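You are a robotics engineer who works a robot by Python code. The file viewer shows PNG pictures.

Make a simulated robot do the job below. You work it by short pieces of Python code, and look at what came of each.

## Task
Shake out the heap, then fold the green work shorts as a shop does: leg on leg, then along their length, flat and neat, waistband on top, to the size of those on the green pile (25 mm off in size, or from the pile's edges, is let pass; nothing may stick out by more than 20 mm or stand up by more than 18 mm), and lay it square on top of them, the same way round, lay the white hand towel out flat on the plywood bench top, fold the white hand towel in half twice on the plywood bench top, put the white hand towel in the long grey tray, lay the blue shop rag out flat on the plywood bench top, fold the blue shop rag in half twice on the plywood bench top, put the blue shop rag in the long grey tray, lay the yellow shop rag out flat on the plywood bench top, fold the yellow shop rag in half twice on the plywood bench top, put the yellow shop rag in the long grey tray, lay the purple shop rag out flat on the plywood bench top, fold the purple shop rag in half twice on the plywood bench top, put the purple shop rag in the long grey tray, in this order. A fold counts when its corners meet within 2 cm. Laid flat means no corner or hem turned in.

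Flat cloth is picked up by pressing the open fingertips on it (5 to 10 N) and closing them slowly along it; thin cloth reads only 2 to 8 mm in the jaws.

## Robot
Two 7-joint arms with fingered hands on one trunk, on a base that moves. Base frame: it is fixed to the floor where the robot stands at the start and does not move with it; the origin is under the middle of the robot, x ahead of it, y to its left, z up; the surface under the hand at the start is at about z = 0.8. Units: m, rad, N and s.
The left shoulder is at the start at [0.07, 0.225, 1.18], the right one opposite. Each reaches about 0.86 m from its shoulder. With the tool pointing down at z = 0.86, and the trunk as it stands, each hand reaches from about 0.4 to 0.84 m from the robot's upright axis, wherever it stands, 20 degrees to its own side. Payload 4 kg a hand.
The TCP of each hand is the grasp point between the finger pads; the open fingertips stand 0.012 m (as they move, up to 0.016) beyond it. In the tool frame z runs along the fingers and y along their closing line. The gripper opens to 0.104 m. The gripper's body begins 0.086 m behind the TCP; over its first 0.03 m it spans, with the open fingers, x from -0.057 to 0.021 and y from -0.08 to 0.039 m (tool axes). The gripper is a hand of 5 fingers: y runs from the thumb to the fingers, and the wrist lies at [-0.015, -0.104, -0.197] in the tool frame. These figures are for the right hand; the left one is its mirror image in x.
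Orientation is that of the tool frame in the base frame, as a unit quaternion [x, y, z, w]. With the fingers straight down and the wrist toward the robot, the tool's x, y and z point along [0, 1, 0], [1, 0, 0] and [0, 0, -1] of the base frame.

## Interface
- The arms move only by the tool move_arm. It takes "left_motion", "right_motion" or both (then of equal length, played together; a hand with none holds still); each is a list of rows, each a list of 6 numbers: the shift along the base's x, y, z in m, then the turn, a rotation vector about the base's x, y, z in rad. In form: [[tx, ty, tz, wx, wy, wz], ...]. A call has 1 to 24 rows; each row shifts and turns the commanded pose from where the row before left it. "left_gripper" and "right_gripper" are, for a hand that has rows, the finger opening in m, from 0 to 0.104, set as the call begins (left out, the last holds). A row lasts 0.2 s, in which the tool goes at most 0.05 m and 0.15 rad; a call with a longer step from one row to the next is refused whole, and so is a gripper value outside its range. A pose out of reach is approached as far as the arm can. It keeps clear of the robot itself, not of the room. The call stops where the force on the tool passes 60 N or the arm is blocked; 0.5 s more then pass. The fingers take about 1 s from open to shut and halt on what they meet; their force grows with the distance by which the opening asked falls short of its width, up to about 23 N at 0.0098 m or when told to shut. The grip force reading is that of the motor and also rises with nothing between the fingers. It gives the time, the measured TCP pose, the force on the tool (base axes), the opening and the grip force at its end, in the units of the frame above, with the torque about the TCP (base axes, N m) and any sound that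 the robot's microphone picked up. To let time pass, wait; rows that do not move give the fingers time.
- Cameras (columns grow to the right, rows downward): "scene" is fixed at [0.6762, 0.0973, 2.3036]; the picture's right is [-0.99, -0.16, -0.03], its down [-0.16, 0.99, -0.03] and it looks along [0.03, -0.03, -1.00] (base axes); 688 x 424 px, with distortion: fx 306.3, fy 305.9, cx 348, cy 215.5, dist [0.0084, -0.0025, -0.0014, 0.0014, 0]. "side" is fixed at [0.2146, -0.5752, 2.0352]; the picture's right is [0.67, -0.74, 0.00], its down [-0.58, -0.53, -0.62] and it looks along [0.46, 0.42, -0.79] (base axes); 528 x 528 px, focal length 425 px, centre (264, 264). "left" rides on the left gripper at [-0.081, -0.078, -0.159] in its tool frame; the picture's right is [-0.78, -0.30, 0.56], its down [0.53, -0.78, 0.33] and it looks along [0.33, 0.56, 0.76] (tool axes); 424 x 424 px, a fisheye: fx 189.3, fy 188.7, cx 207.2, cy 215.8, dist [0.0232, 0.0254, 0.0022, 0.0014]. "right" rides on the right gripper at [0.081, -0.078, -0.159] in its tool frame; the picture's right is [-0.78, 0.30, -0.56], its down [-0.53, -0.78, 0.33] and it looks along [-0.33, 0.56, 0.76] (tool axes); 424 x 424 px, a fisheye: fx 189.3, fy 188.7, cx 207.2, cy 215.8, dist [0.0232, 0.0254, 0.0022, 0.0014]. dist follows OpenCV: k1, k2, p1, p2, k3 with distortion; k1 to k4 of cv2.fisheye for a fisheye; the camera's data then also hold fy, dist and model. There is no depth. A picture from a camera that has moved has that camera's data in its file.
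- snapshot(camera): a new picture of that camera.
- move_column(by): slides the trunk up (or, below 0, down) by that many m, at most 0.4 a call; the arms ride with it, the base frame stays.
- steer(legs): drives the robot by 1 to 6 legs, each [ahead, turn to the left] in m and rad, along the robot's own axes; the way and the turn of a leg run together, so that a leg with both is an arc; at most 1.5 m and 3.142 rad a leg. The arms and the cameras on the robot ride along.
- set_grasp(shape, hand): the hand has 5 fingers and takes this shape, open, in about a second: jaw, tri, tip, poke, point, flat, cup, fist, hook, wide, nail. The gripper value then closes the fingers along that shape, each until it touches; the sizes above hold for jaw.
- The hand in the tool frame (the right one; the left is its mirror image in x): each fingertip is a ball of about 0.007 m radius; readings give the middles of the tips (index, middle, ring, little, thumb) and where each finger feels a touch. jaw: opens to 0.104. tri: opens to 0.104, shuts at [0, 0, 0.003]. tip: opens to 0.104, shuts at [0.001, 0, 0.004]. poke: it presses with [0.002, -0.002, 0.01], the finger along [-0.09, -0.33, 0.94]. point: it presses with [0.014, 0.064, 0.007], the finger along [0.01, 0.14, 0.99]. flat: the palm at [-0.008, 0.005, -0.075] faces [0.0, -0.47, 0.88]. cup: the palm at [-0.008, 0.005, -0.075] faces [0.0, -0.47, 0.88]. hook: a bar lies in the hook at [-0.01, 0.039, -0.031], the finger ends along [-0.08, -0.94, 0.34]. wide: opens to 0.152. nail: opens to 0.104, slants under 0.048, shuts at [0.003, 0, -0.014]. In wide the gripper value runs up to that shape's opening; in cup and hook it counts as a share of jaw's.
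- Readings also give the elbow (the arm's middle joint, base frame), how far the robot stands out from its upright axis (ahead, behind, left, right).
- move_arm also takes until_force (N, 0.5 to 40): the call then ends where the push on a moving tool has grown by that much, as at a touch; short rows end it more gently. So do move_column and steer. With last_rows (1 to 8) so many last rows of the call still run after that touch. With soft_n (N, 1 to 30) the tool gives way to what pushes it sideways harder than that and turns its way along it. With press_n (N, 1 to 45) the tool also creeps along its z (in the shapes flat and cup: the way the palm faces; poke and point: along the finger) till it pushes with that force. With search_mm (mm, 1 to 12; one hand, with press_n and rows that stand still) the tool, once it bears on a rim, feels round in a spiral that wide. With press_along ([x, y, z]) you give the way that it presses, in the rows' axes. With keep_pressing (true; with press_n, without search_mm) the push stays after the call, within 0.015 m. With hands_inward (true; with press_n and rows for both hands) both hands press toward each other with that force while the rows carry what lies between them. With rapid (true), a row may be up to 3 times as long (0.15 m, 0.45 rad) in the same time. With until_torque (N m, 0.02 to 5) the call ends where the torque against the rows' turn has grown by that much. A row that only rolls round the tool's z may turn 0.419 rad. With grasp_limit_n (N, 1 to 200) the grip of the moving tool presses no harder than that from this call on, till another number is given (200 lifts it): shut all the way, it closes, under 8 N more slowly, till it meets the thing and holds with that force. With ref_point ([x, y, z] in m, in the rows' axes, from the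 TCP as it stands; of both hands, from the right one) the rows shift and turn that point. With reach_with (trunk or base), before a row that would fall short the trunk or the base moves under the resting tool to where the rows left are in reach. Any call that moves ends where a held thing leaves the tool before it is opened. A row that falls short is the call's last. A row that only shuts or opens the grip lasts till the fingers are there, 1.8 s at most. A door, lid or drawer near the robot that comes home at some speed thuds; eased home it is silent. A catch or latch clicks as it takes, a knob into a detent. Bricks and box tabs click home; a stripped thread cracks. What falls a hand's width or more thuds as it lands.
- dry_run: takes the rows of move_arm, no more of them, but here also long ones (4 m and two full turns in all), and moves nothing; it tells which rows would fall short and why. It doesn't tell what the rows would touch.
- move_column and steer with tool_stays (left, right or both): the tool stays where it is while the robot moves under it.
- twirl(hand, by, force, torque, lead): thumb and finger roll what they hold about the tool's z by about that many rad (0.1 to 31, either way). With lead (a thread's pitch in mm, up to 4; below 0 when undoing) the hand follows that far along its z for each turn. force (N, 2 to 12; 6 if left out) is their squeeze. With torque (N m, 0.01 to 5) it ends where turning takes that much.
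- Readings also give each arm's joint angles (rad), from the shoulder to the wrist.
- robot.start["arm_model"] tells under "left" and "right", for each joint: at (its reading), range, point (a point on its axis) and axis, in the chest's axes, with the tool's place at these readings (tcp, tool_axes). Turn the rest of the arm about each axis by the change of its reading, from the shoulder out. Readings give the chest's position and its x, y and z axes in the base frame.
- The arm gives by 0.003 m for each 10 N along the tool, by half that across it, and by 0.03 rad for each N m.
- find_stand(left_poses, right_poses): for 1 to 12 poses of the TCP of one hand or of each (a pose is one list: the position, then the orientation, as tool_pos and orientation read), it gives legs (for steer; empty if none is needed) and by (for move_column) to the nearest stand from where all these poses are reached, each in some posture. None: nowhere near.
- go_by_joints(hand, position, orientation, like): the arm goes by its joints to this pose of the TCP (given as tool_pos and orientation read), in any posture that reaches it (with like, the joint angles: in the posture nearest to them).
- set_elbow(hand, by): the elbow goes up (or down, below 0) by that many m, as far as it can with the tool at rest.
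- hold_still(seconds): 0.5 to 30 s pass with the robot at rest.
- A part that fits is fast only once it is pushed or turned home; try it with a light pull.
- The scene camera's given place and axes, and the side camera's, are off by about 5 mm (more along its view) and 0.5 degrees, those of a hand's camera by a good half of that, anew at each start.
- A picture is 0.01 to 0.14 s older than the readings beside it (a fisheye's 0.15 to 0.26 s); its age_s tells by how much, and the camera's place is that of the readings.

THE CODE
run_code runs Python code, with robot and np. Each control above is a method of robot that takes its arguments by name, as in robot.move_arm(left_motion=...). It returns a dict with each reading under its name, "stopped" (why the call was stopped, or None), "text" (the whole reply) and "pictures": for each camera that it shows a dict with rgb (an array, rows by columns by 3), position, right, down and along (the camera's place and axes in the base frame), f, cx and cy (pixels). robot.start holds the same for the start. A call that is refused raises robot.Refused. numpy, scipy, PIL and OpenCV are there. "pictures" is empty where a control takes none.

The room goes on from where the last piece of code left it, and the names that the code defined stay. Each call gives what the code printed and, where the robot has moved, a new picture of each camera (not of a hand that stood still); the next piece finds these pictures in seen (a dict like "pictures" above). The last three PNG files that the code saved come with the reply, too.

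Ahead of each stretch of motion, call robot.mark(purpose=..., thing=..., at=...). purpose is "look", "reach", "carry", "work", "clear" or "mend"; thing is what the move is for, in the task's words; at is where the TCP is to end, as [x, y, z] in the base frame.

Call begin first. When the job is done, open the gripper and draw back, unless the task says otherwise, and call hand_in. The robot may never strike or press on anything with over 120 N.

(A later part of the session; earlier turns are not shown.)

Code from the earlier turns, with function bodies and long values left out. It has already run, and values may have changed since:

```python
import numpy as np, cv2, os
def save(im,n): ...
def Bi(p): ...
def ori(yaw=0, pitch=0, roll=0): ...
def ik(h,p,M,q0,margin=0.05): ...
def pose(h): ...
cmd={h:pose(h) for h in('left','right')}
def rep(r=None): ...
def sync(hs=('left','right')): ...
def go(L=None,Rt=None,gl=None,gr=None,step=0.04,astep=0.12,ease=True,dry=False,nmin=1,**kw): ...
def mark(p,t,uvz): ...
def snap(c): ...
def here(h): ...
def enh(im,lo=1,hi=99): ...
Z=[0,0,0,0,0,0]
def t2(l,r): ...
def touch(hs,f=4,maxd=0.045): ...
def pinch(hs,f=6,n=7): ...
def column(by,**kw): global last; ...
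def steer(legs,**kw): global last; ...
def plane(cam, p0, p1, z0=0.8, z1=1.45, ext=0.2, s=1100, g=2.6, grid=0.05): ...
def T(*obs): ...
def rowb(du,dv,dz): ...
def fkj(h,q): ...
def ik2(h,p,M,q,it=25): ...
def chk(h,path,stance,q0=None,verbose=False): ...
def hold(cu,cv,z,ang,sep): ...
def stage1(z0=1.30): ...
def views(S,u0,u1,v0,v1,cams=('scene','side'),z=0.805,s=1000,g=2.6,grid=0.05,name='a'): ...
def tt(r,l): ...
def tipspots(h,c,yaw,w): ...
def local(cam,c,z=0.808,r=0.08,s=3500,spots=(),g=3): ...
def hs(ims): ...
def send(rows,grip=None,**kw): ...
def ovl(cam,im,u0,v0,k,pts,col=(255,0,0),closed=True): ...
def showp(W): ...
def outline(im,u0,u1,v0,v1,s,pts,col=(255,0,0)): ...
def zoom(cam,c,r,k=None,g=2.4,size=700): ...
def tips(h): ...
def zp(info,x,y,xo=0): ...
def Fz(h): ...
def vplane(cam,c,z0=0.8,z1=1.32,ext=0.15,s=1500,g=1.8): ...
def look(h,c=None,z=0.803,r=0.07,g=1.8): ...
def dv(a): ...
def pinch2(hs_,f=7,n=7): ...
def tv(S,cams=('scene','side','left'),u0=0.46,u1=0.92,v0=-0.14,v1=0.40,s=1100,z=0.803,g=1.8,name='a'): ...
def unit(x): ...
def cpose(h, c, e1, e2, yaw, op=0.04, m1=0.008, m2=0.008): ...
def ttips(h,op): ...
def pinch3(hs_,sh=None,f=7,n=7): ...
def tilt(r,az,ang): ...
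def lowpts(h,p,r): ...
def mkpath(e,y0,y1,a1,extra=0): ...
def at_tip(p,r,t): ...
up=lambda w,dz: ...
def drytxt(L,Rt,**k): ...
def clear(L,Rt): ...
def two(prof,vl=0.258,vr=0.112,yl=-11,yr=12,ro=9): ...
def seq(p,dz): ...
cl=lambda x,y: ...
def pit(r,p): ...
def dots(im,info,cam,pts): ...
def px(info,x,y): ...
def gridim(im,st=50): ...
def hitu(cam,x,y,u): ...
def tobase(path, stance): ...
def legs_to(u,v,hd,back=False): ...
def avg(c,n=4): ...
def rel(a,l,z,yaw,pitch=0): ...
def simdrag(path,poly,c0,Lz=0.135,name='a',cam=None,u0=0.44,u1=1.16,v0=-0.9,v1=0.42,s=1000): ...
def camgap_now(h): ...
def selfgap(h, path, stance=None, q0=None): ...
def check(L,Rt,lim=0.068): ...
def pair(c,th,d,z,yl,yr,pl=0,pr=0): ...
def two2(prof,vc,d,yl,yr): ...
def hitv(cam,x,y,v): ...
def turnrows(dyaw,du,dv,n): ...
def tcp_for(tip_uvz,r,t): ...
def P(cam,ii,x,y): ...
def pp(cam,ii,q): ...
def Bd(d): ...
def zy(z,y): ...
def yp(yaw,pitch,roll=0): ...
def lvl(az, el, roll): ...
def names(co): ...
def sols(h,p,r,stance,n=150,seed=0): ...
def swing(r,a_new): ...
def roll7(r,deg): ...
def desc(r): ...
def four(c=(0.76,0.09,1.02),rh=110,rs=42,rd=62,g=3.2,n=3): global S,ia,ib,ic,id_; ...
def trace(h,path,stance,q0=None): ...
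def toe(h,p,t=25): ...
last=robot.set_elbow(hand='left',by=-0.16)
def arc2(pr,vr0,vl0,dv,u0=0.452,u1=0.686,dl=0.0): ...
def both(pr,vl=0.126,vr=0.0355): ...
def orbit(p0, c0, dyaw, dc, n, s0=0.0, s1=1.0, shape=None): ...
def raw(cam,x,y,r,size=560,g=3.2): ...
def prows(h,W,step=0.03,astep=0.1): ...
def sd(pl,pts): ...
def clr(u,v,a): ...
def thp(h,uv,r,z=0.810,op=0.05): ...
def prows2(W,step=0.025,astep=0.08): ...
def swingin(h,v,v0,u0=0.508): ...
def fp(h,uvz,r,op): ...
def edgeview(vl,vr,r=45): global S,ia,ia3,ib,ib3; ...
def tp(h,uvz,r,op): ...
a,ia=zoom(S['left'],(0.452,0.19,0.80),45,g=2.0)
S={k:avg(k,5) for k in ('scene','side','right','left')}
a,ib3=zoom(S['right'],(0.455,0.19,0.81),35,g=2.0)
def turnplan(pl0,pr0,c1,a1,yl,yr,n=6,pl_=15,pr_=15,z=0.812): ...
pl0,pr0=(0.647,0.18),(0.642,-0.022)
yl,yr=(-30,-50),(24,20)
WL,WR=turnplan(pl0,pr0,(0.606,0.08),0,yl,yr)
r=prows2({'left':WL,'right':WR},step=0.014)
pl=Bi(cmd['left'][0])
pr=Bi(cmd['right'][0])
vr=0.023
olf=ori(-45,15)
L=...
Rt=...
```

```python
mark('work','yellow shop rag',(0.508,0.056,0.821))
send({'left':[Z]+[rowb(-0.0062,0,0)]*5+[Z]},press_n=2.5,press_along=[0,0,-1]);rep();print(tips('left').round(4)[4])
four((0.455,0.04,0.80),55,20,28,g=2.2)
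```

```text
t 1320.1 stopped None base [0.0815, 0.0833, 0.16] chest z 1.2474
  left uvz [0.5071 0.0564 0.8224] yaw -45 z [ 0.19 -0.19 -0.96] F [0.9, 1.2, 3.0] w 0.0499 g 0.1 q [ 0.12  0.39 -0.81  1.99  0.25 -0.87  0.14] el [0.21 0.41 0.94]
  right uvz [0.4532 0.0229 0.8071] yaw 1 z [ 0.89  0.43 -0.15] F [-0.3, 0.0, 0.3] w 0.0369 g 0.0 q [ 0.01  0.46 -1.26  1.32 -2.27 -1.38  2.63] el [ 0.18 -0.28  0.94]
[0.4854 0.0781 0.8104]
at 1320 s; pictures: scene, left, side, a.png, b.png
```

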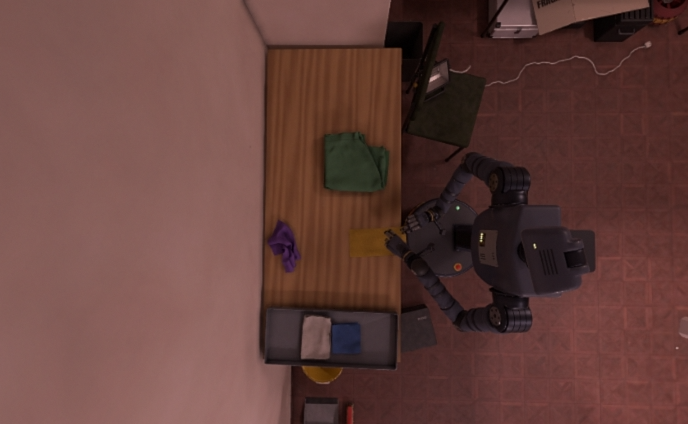

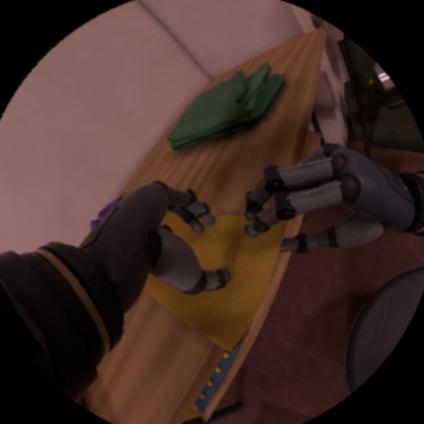

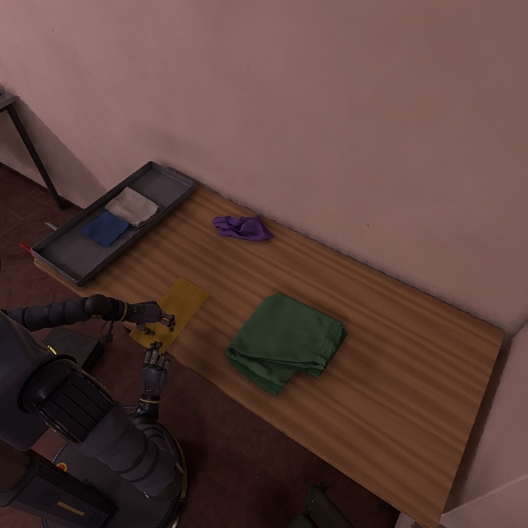

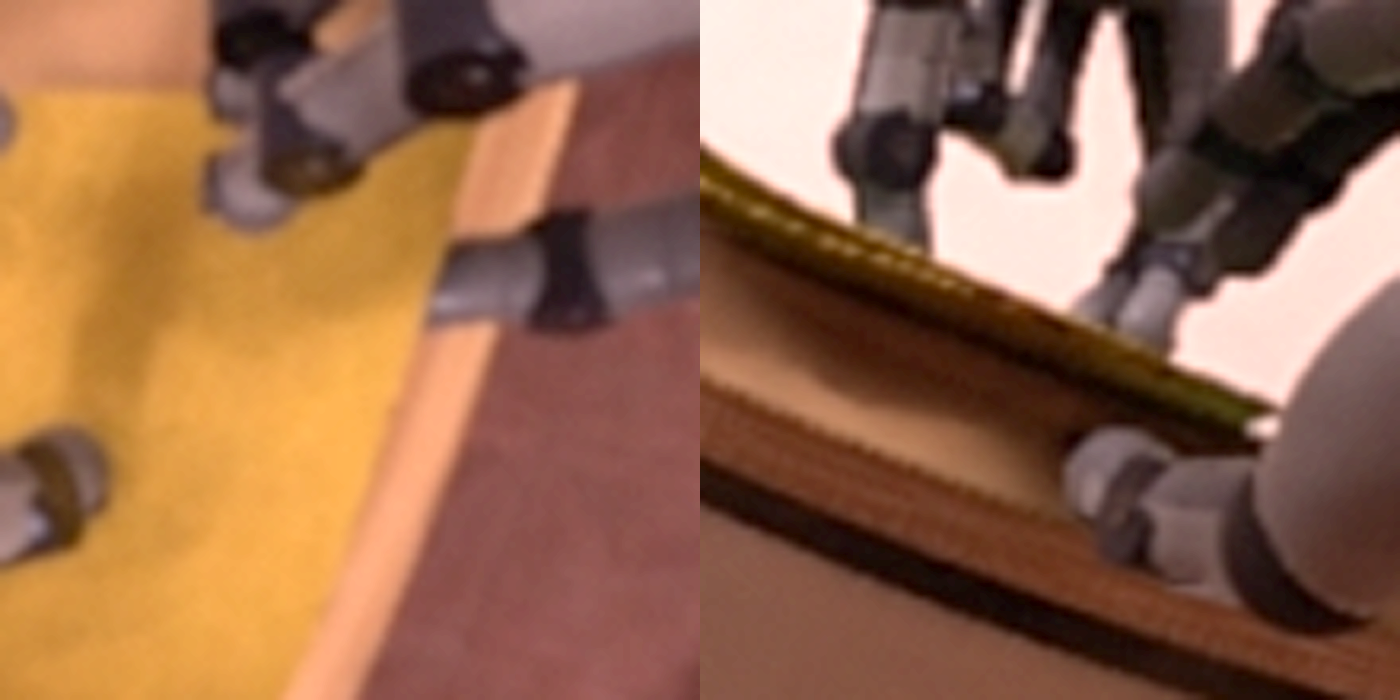

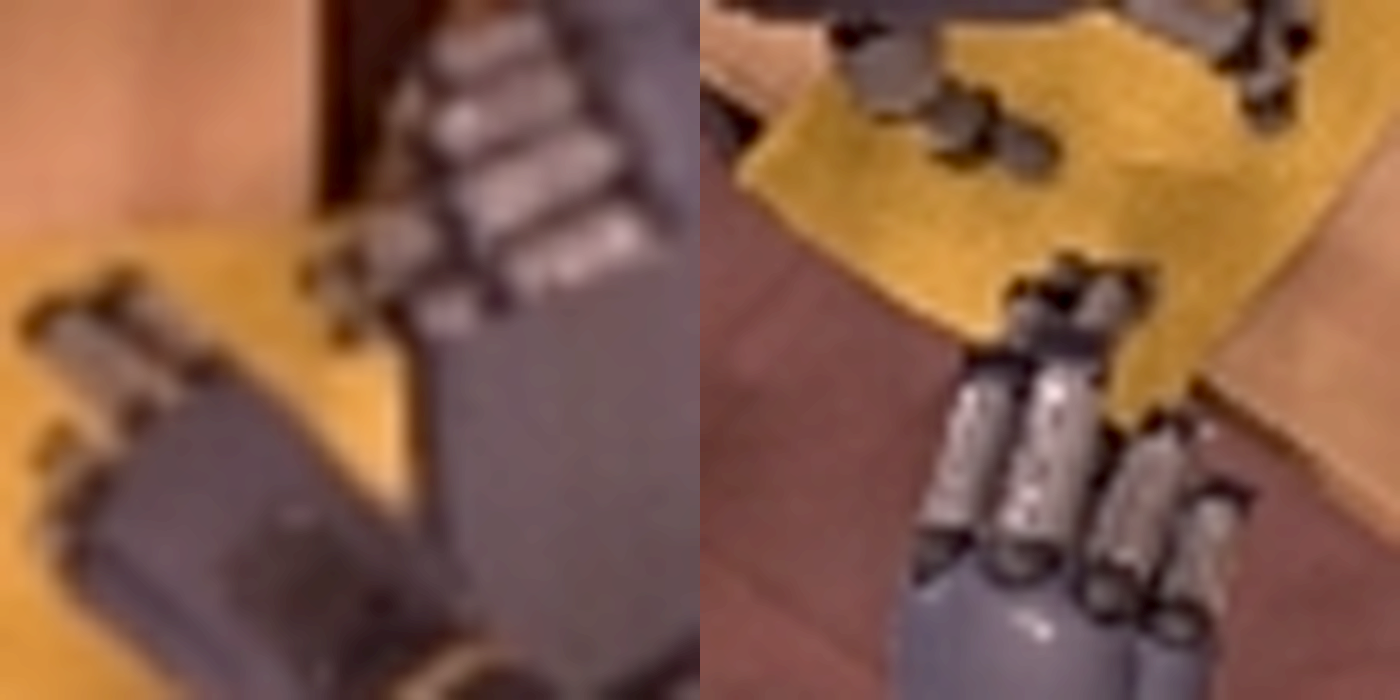

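```python
send({'left':[rowb(-0.003,0,0)]*2+[Z]},press_n=2.5,press_along=[0,0,-1])
sync();d=np.array([0.453,vr,0.809])-Bi(cmd['right'][0])
send({'right':[rowb(*d)]+[Z]*8},{'right':0.0},grasp_limit_n=8);print(last['right_width'],last['right_finger_force'],last['right_contact_force'])
sync();pl=Bi(cmd['left'][0]);vl=0.114
L=[((pl[0]+0.001,pl[1]+0.002,0.85),olf),((0.485,0.105,0.875),ori(-25,25)),((0.44,0.125,0.868),toe('left',45)),((0.405,0.135,0.832),toe('left',70)),((0.418,0.13,0.812),toe('left',80)),((0.44,0.12,0.81),toe('left',80)),((0.452,vl,0.81),toe('left',80))]
if check(L,None):
    mark('reach','yellow shop rag',L[-1][0])
    go(L,None,gl=0.046,step=0.026,astep=0.13);rep();print(tips('left').round(4)[[0,1,4]])
    edgeview(vl,vr,45)
    tv(S,('scene','side'),0.41,0.76,-0.07,0.23,s=2000,z=0.805,g=2.2,name='c')
```

```text
0.0 3.6 [0.3, 0.2, 0.8]
every row is in reach | left cam/forearm [0.107, 0.107, 0.107, 0.107, 0.107, 0.107, 0.107] | hands 0.023
t 1326.9 stopped None base [0.0815, 0.0833, 0.16] chest z 1.2471
  left uvz [0.4524 0.1145 0.8083] yaw 1 z [ 0.89 -0.42 -0.16] F [-0.4, -0.3, -0.7] w 0.0458 g 0.0 q [-0.41  0.05 -0.35  1.33 -0.1   1.12  0.07] el [0.05 0.31 0.94]
  right uvz [0.4541 0.0246 0.8084] yaw 1 z [ 0.89  0.43 -0.15] F [-0.9, 0.1, 0.0] w 0.0 g 3.8 q [ 0.01  0.47 -1.26  1.34 -2.27 -1.38  2.62] el [ 0.17 -0.29  0.95]
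[[0.4575 0.1047 0.8379]
 [0.4639 0.1201 0.8361]
 [0.4494 0.1129 0.7772]]
at 1327 s; pictures: scene, right, left, side, a.png, b.png, c.png
```

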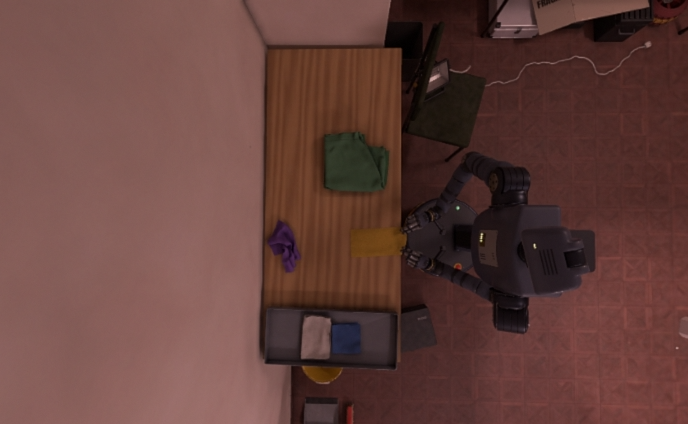

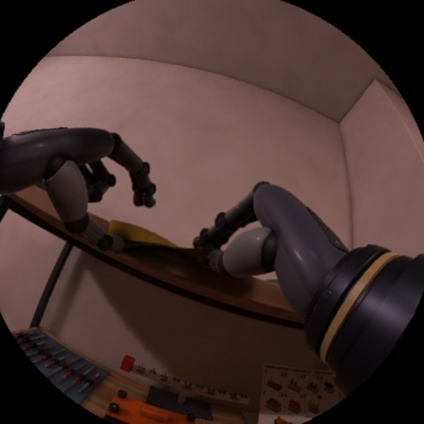

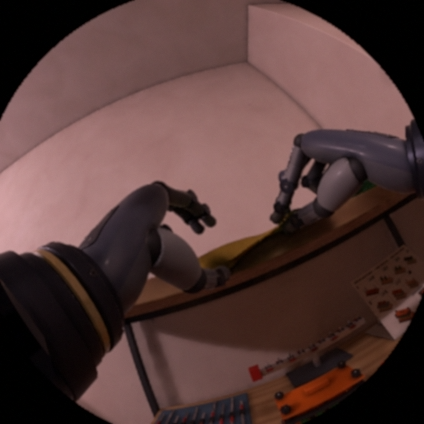

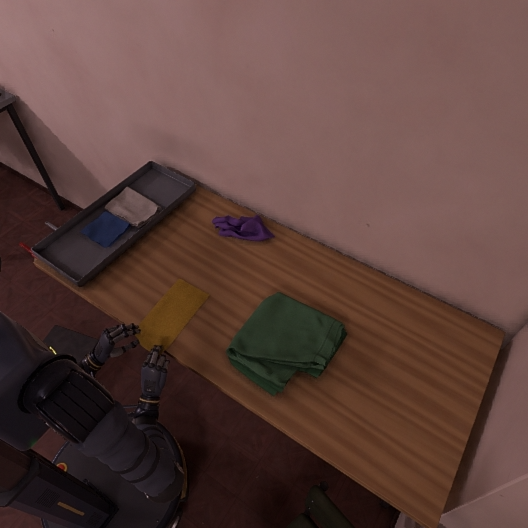

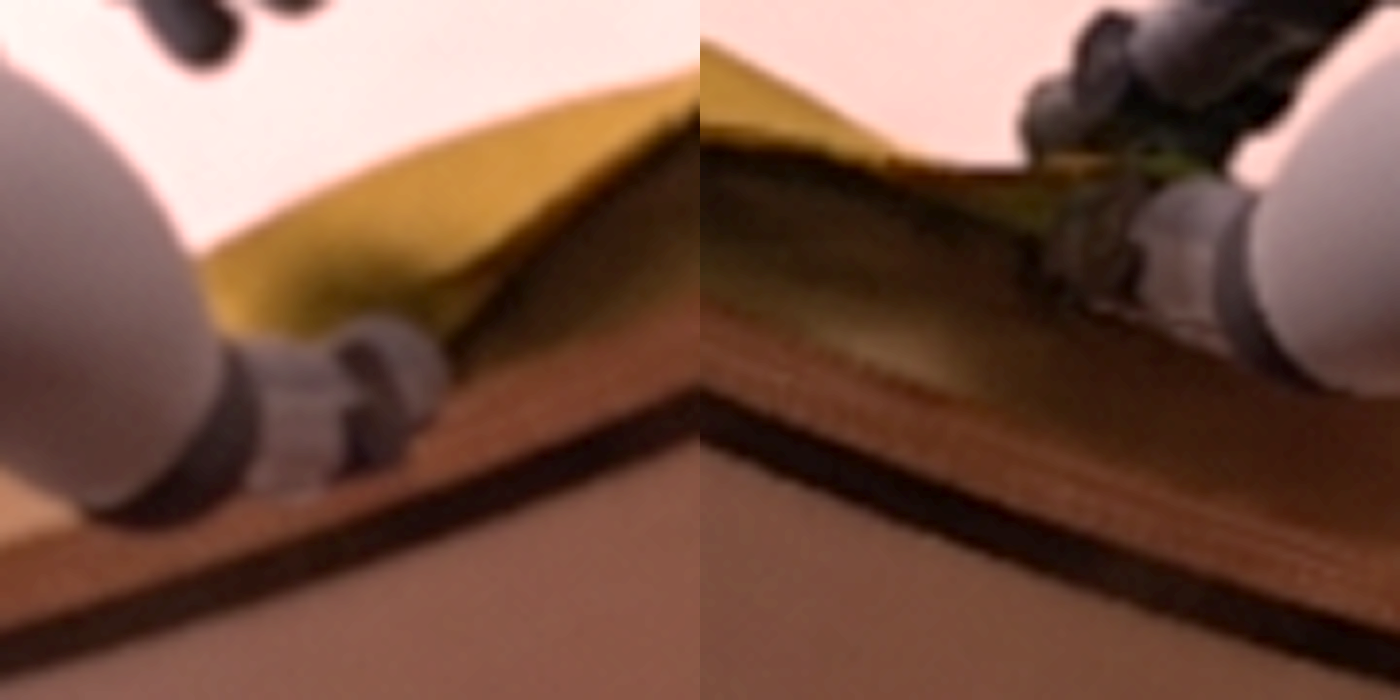

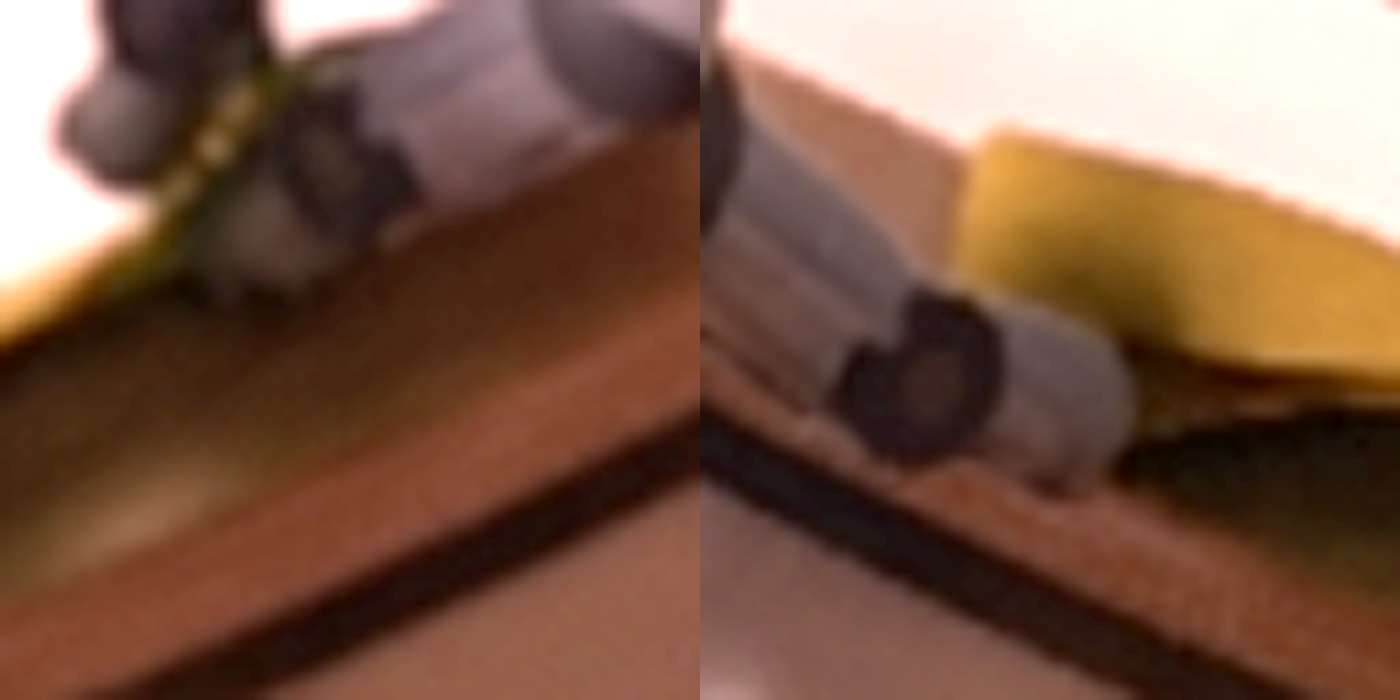

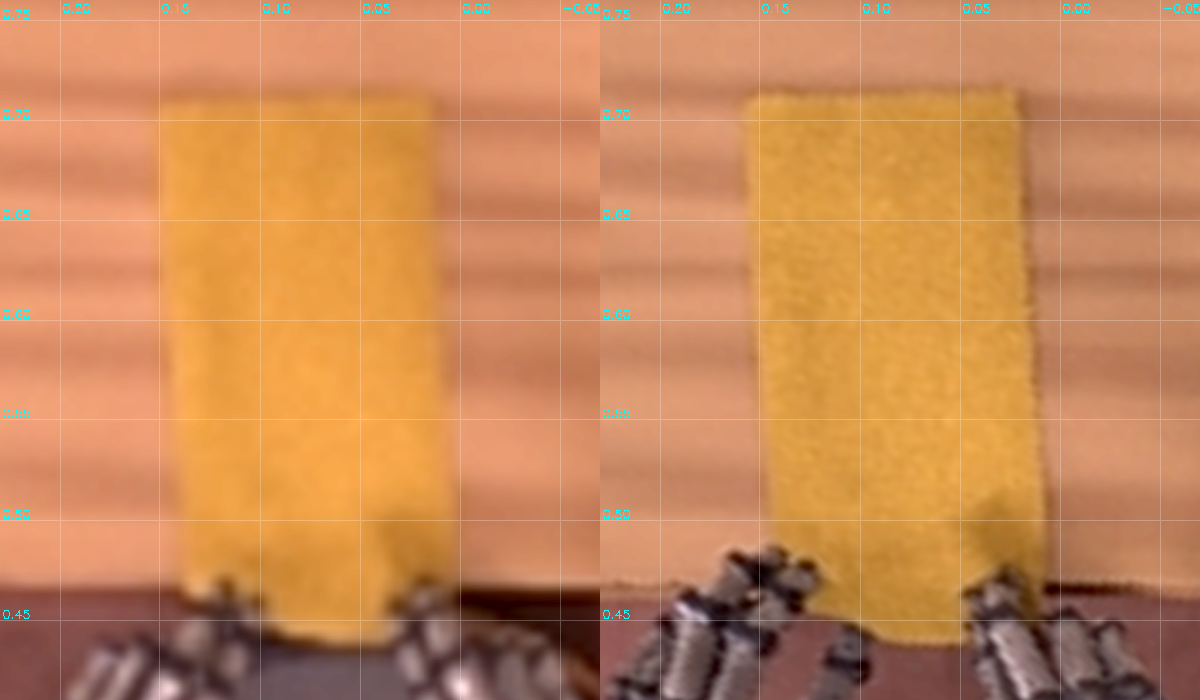

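```python
sync();mark('mend','yellow shop rag',(0.452,vl,0.80))
L=[((0.441,vl+0.003,0.80),toe('left',80)),((0.444,vl+0.002,0.795),toe('left',80))]
Rt=[((0.454,vr,0.818),toe('right',80)),((0.457,vr,0.834),toe('right',80))]
if check(L,Rt): go(L,Rt,step=0.008);rep();print(tips('left').round(4)[[0,1,4]])
edgeview(vl,vr,45)
```

```text
every row is in reach | left cam/forearm [0.107, 0.107] | right cam/forearm [0.107, 0.107] | hands 0.043
t 1328.3 stopped None base [0.0816, 0.0833, 0.16] chest z 1.2471
  left uvz [0.4444 0.1149 0.7954] yaw 1 z [ 0.89 -0.42 -0.15] F [0.2, -0.1, -0.6] w 0.0458 g 0.0 q [-0.4   0.05 -0.35  1.26 -0.1   1.19  0.06] el [0.05 0.31 0.94]
  right uvz [0.4556 0.0215 0.8354] yaw 0 z [ 0.89  0.42 -0.16] F [-0.4, 0.0, 0.4] w 0.0 g 4.7 q [-0.    0.52 -1.24  1.48 -2.24 -1.31  2.56] el [ 0.17 -0.3   0.95]
[[0.4492 0.1051 0.825 ]
 [0.4556 0.1205 0.8233]
 [0.4416 0.1133 0.7643]]
at 1328 s; pictures: scene, right, left, side, a.png, b.png
```

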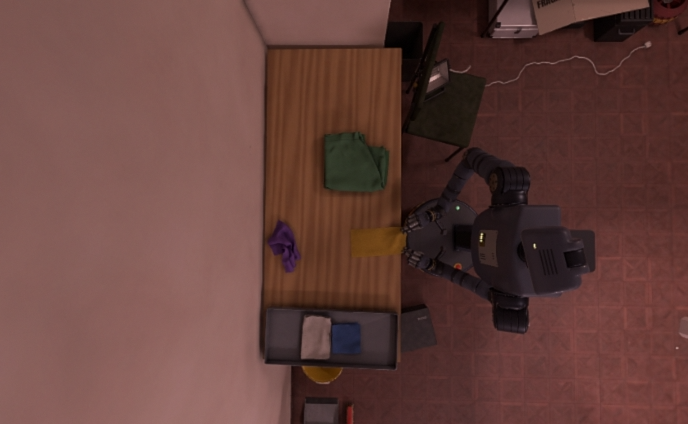

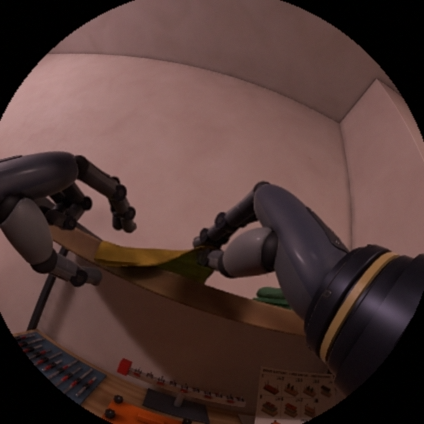

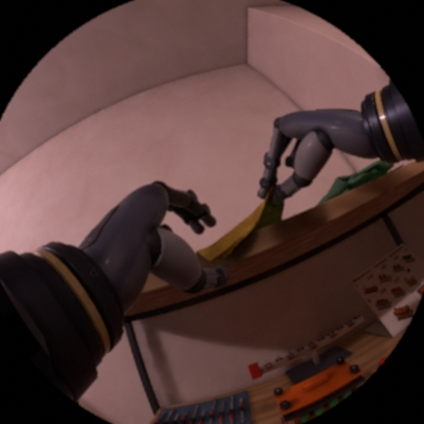

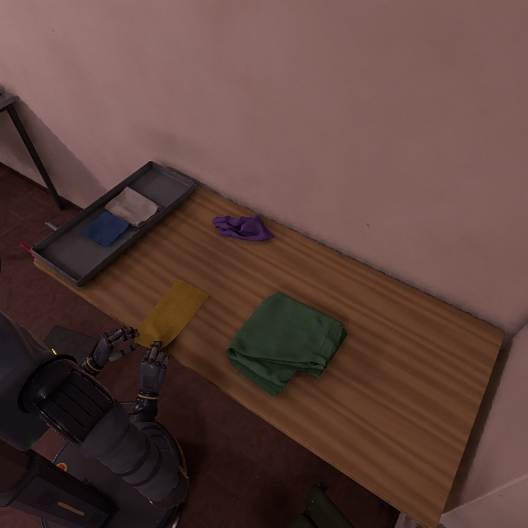

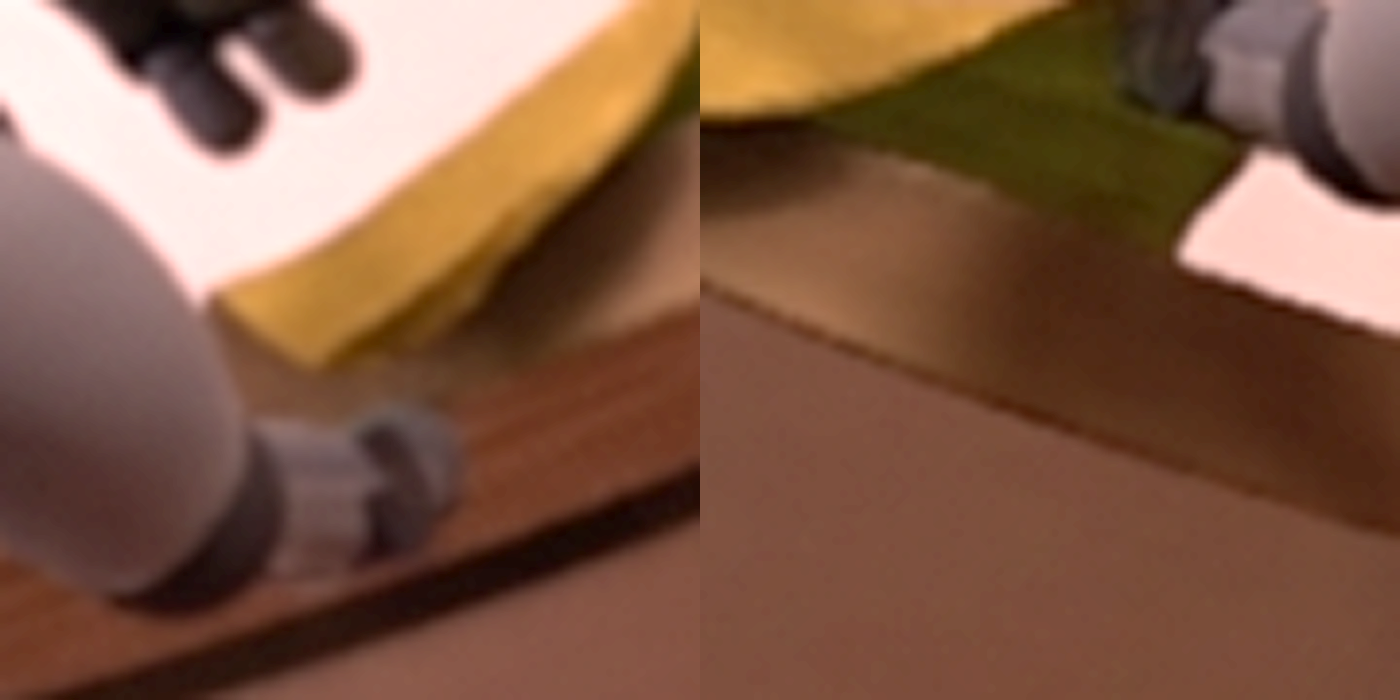

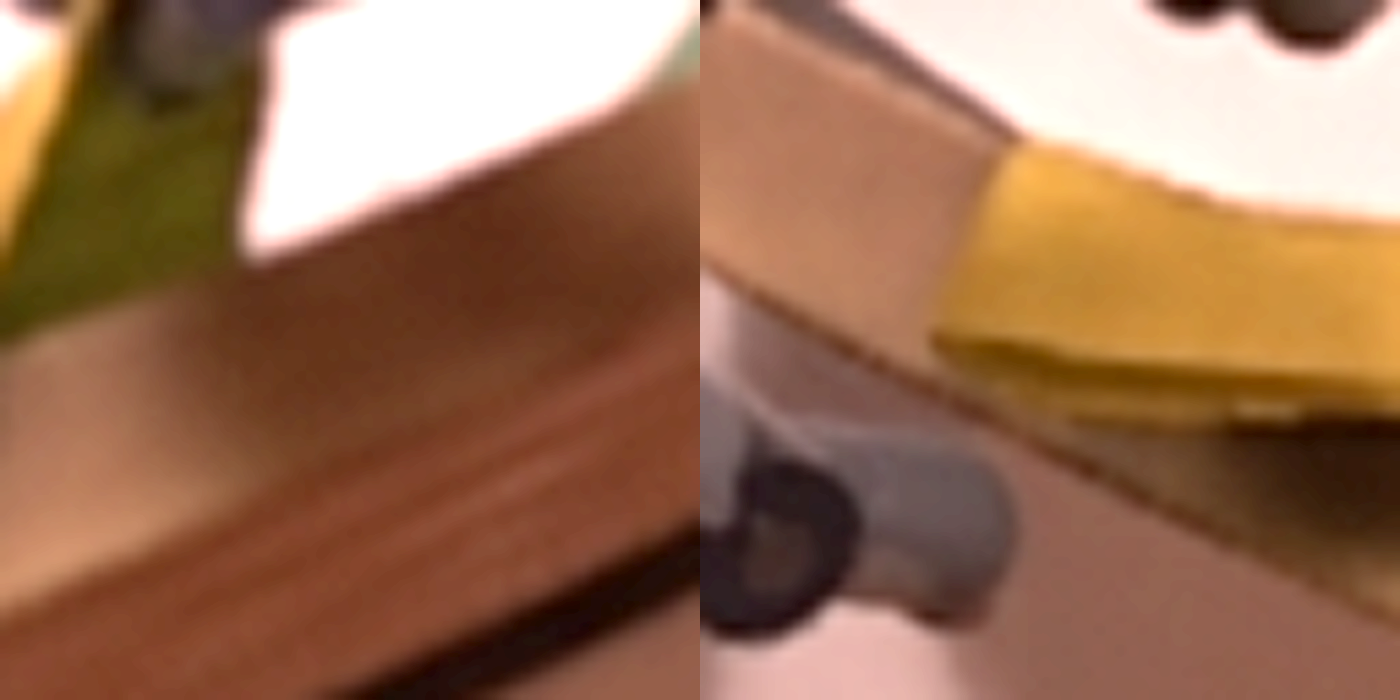

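```python
Lc,Rc_=S['left'],S['right']
print('corner',T(P(Lc,ia,320,368),P(Rc_,ib3,232,342)))
a,ia2=zoom(Lc,(0.45,0.08,0.795),50,g=2.6);b,ib2=zoom(Rc_,(0.45,0.08,0.795),60,g=2.6)
from PIL import ImageDraw
save(hs([a,b]),'a')
tv(S,('scene','side'),0.41,0.56,-0.02,0.17,s=3500,z=0.80,g=2.2,name='c')
for v in (0.13,0.115,0.10,0.085,0.07):
    print(v,[(tuple(np.round(pp(Lc,ia2,(u,v,0.785))).astype(int).tolist()),tuple(np.round(pp(Rc_,ib2,(u,v,0.785))).astype(int).tolist())) for u in (0.44,0.45,0.46)])
```

```text
corner (array([0.439 , 0.1184, 0.7818]), array([0.0004, 0.0004]))
0.13 [((52, 516), (63, 276)), ((63, 526), (89, 288)), ((74, 536), (112, 299))]
0.115 [((152, 481), (133, 312)), ((158, 493), (156, 323)), ((164, 503), (178, 332))]
0.1 [((252, 444), (208, 350)), ((253, 458), (229, 359)), ((255, 470), (247, 366))]
0.085 [((350, 406), (288, 388)), ((347, 422), (305, 395)), ((344, 436), (321, 401))]
0.07 [((447, 369), (372, 426)), ((439, 386), (386, 431)), ((432, 402), (398, 435))]
at 1328 s; pictures: a.png, c.png
```

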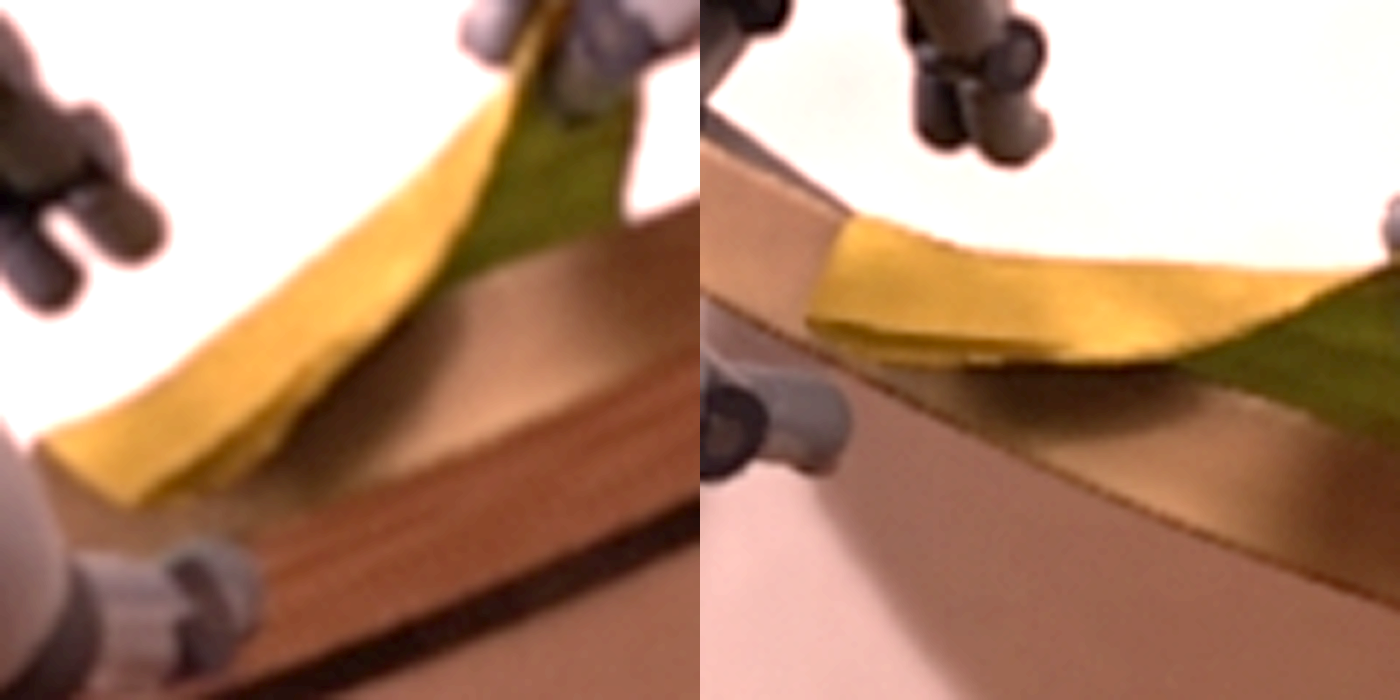

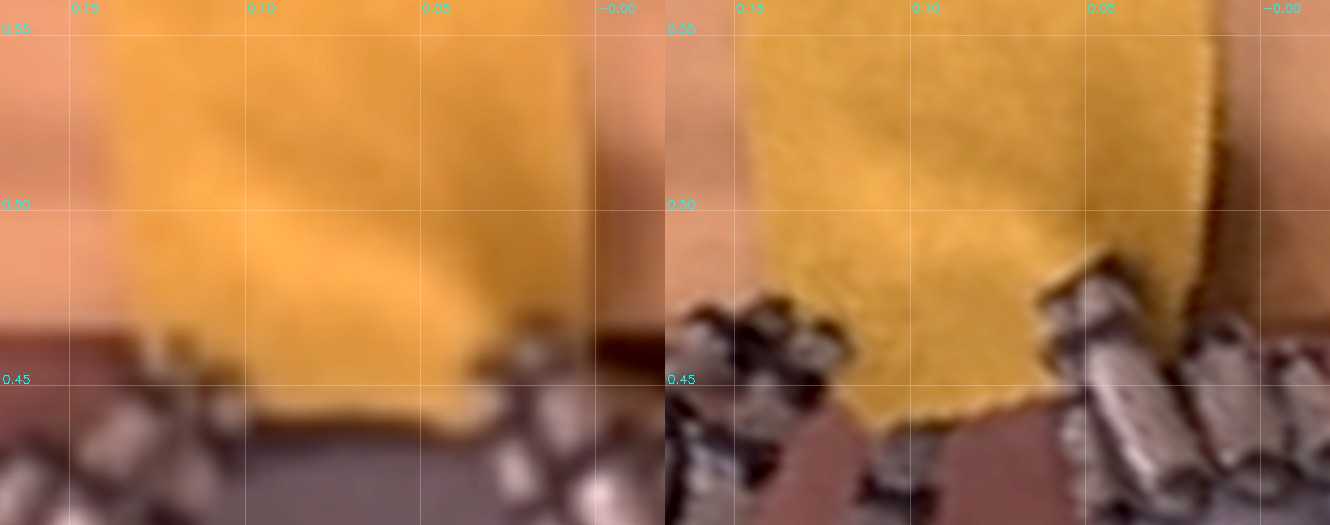

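```python
sync();mark('reach','yellow shop rag',(0.453,vl,0.809))
L=[tp('left',(0.453,0.108,0.765),toe('left',80),0.046),tp('left',(0.4535,0.108,0.778),toe('left',80),0.046),tp('left',(0.4535,0.111,0.789),toe('left',80),0.046),tp('left',(0.4535,0.114,0.793),toe('left',80),0.046)]
pr=tuple(Bi(cmd['right'][0]))
Rt=[(pr,toe('right',80)),(pr,toe('right',80)),((0.455,vr,0.828),toe('right',80)),((0.4535,vr,0.811),toe('right',80))]
if check(L,Rt): go(L,Rt,step=0.008);rep();print(tips('left').round(4)[[0,1,4]])
edgeview(vl,vr,45)
```

```text
every row is in reach | left cam/forearm [0.107, 0.107, 0.107, 0.107] | right cam/forearm [0.107, 0.107, 0.107, 0.107] | hands 0.037
t 1330.4 stopped None base [0.0815, 0.0833, 0.16] chest z 1.2481
  left uvz [0.4537 0.1154 0.8221] yaw 0 z [ 0.89 -0.43 -0.16] F [-0.5, 0.3, 0.1] w 0.0458 g 0.1 q [-0.42  0.1  -0.4   1.4  -0.03  1.08  0.04] el [0.05 0.32 0.94]
  right uvz [0.4532 0.0226 0.8139] yaw -2 z [ 0.9   0.42 -0.14] F [-1.5, -0.5, 6.5] w 0.0 g 7.9 q [ 0.01  0.47 -1.26  1.35 -2.26 -1.38  2.62] el [ 0.18 -0.29  0.94]
[[0.4587 0.1055 0.8517]
 [0.4652 0.1209 0.8499]
 [0.4508 0.1138 0.791 ]]
at 1330 s; pictures: scene, right, left, side, a.png, b.png
```

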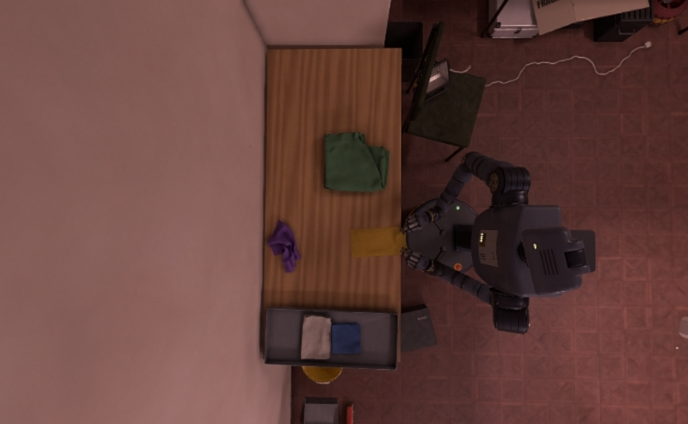

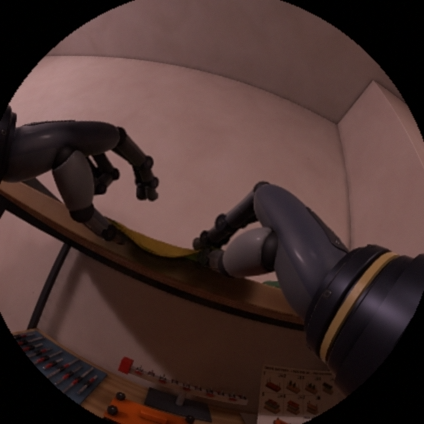

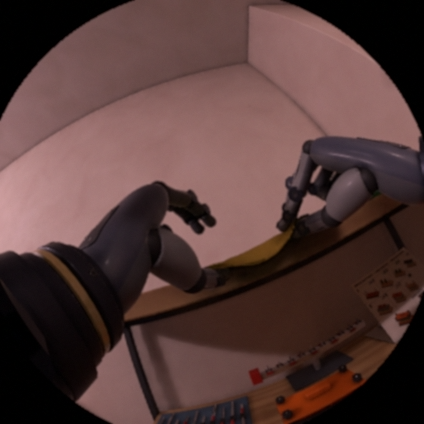

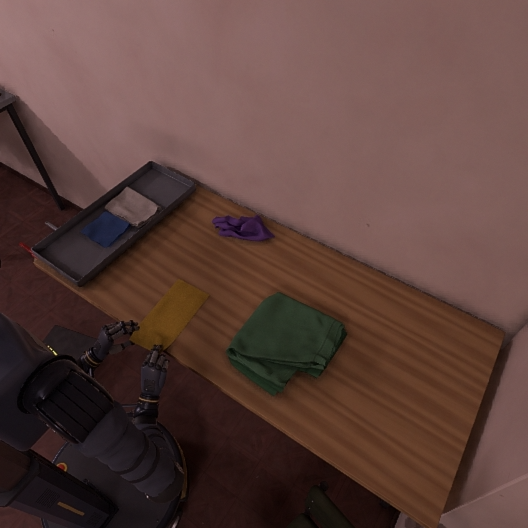

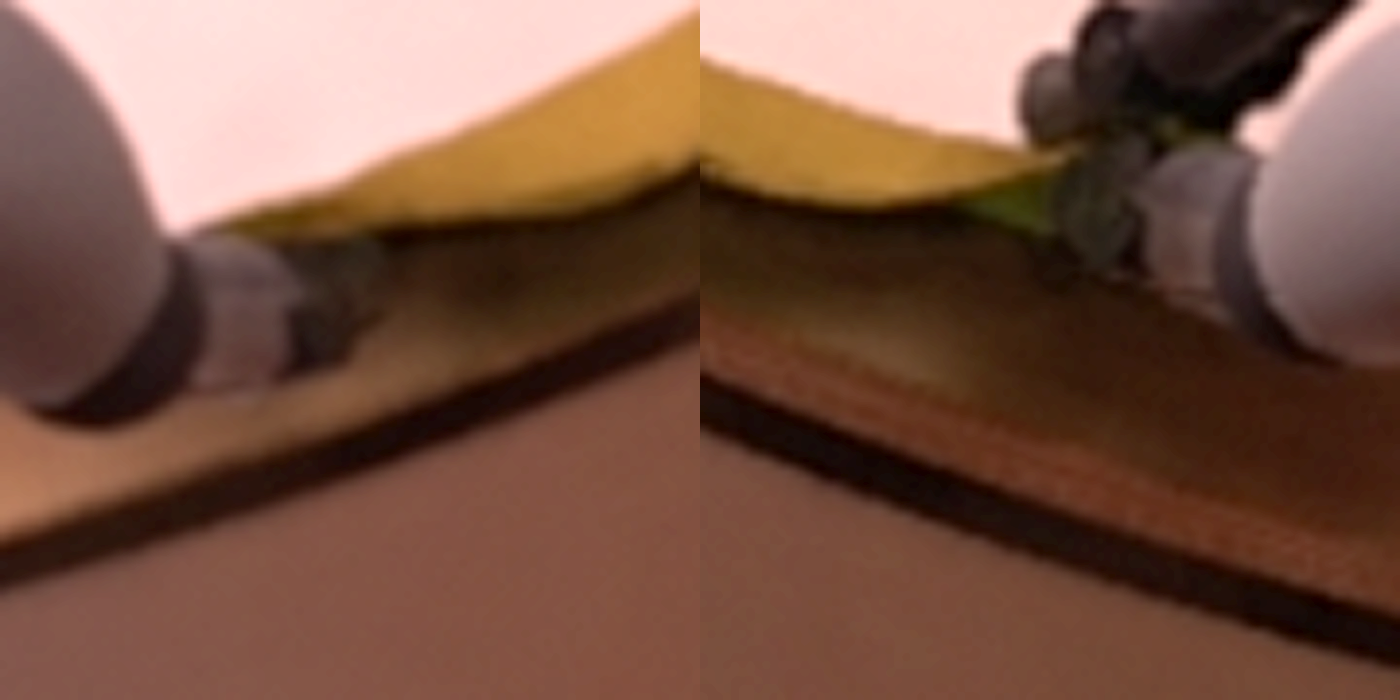

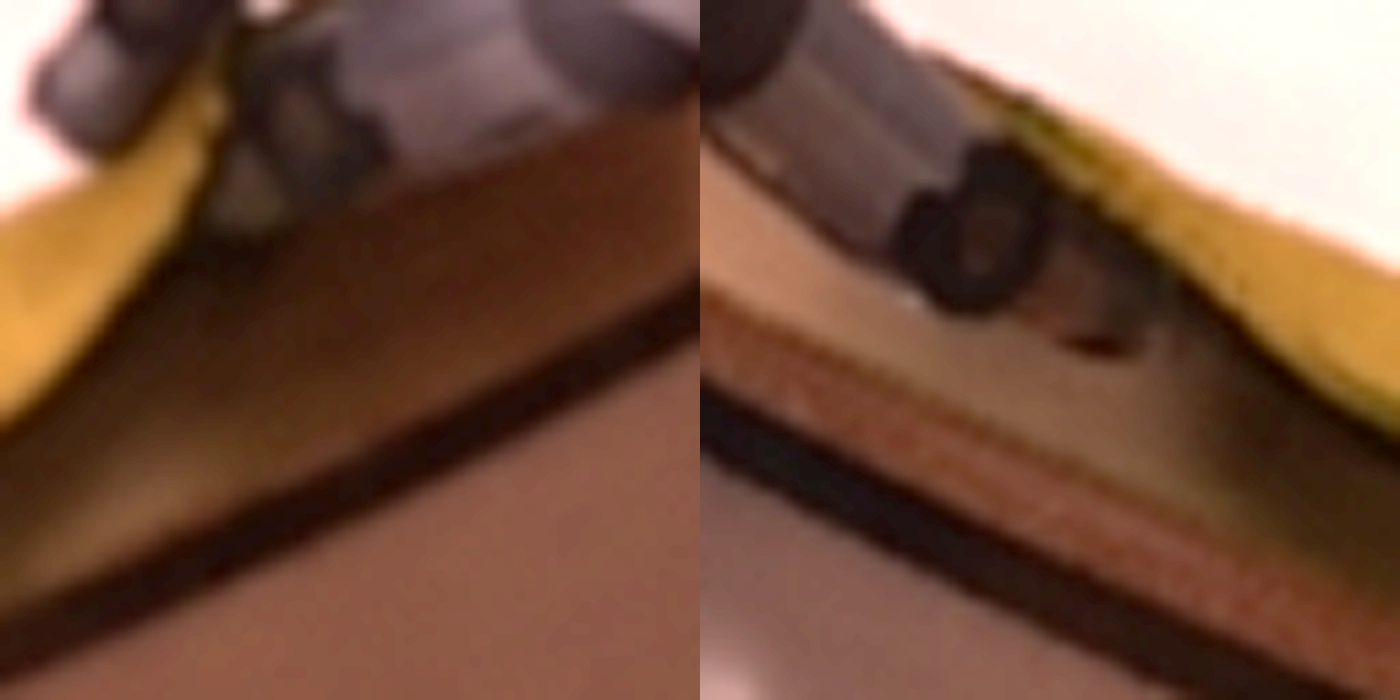

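```python
sync();d=np.array([0.4525,0.115,0.815])-Bi(cmd['left'][0])
send({'left':[Z]+[rowb(*d/3)]*3+[Z]*6,'right':[rowb(0,0,0.0025)]+[Z]*9},{'left':0.0},grasp_limit_n=8);rep()
edgeview(vl,vr,45)
tv(S,('scene','side'),0.41,0.76,-0.07,0.23,s=2000,z=0.805,g=2.2,name='c')
```

```text
t 1332.9 stopped None base [0.0815, 0.0833, 0.16] chest z 1.2462
  left uvz [0.4535 0.1155 0.8157] yaw 0 z [ 0.89 -0.43 -0.16] F [-0.4, 0.1, 0.6] w 0.0 g 8.1 q [-0.41  0.1  -0.4   1.37 -0.03  1.09  0.04] el [0.05 0.32 0.94]
  right uvz [0.453  0.0225 0.8136] yaw -0 z [ 0.9   0.42 -0.15] F [0.0, -0.2, 1.6] w 0.0 g 8.0 q [ 0.01  0.48 -1.26  1.36 -2.26 -1.37  2.61] el [ 0.17 -0.28  0.94]
at 1334 s; pictures: scene, left, side, a.png, b.png, c.png
```

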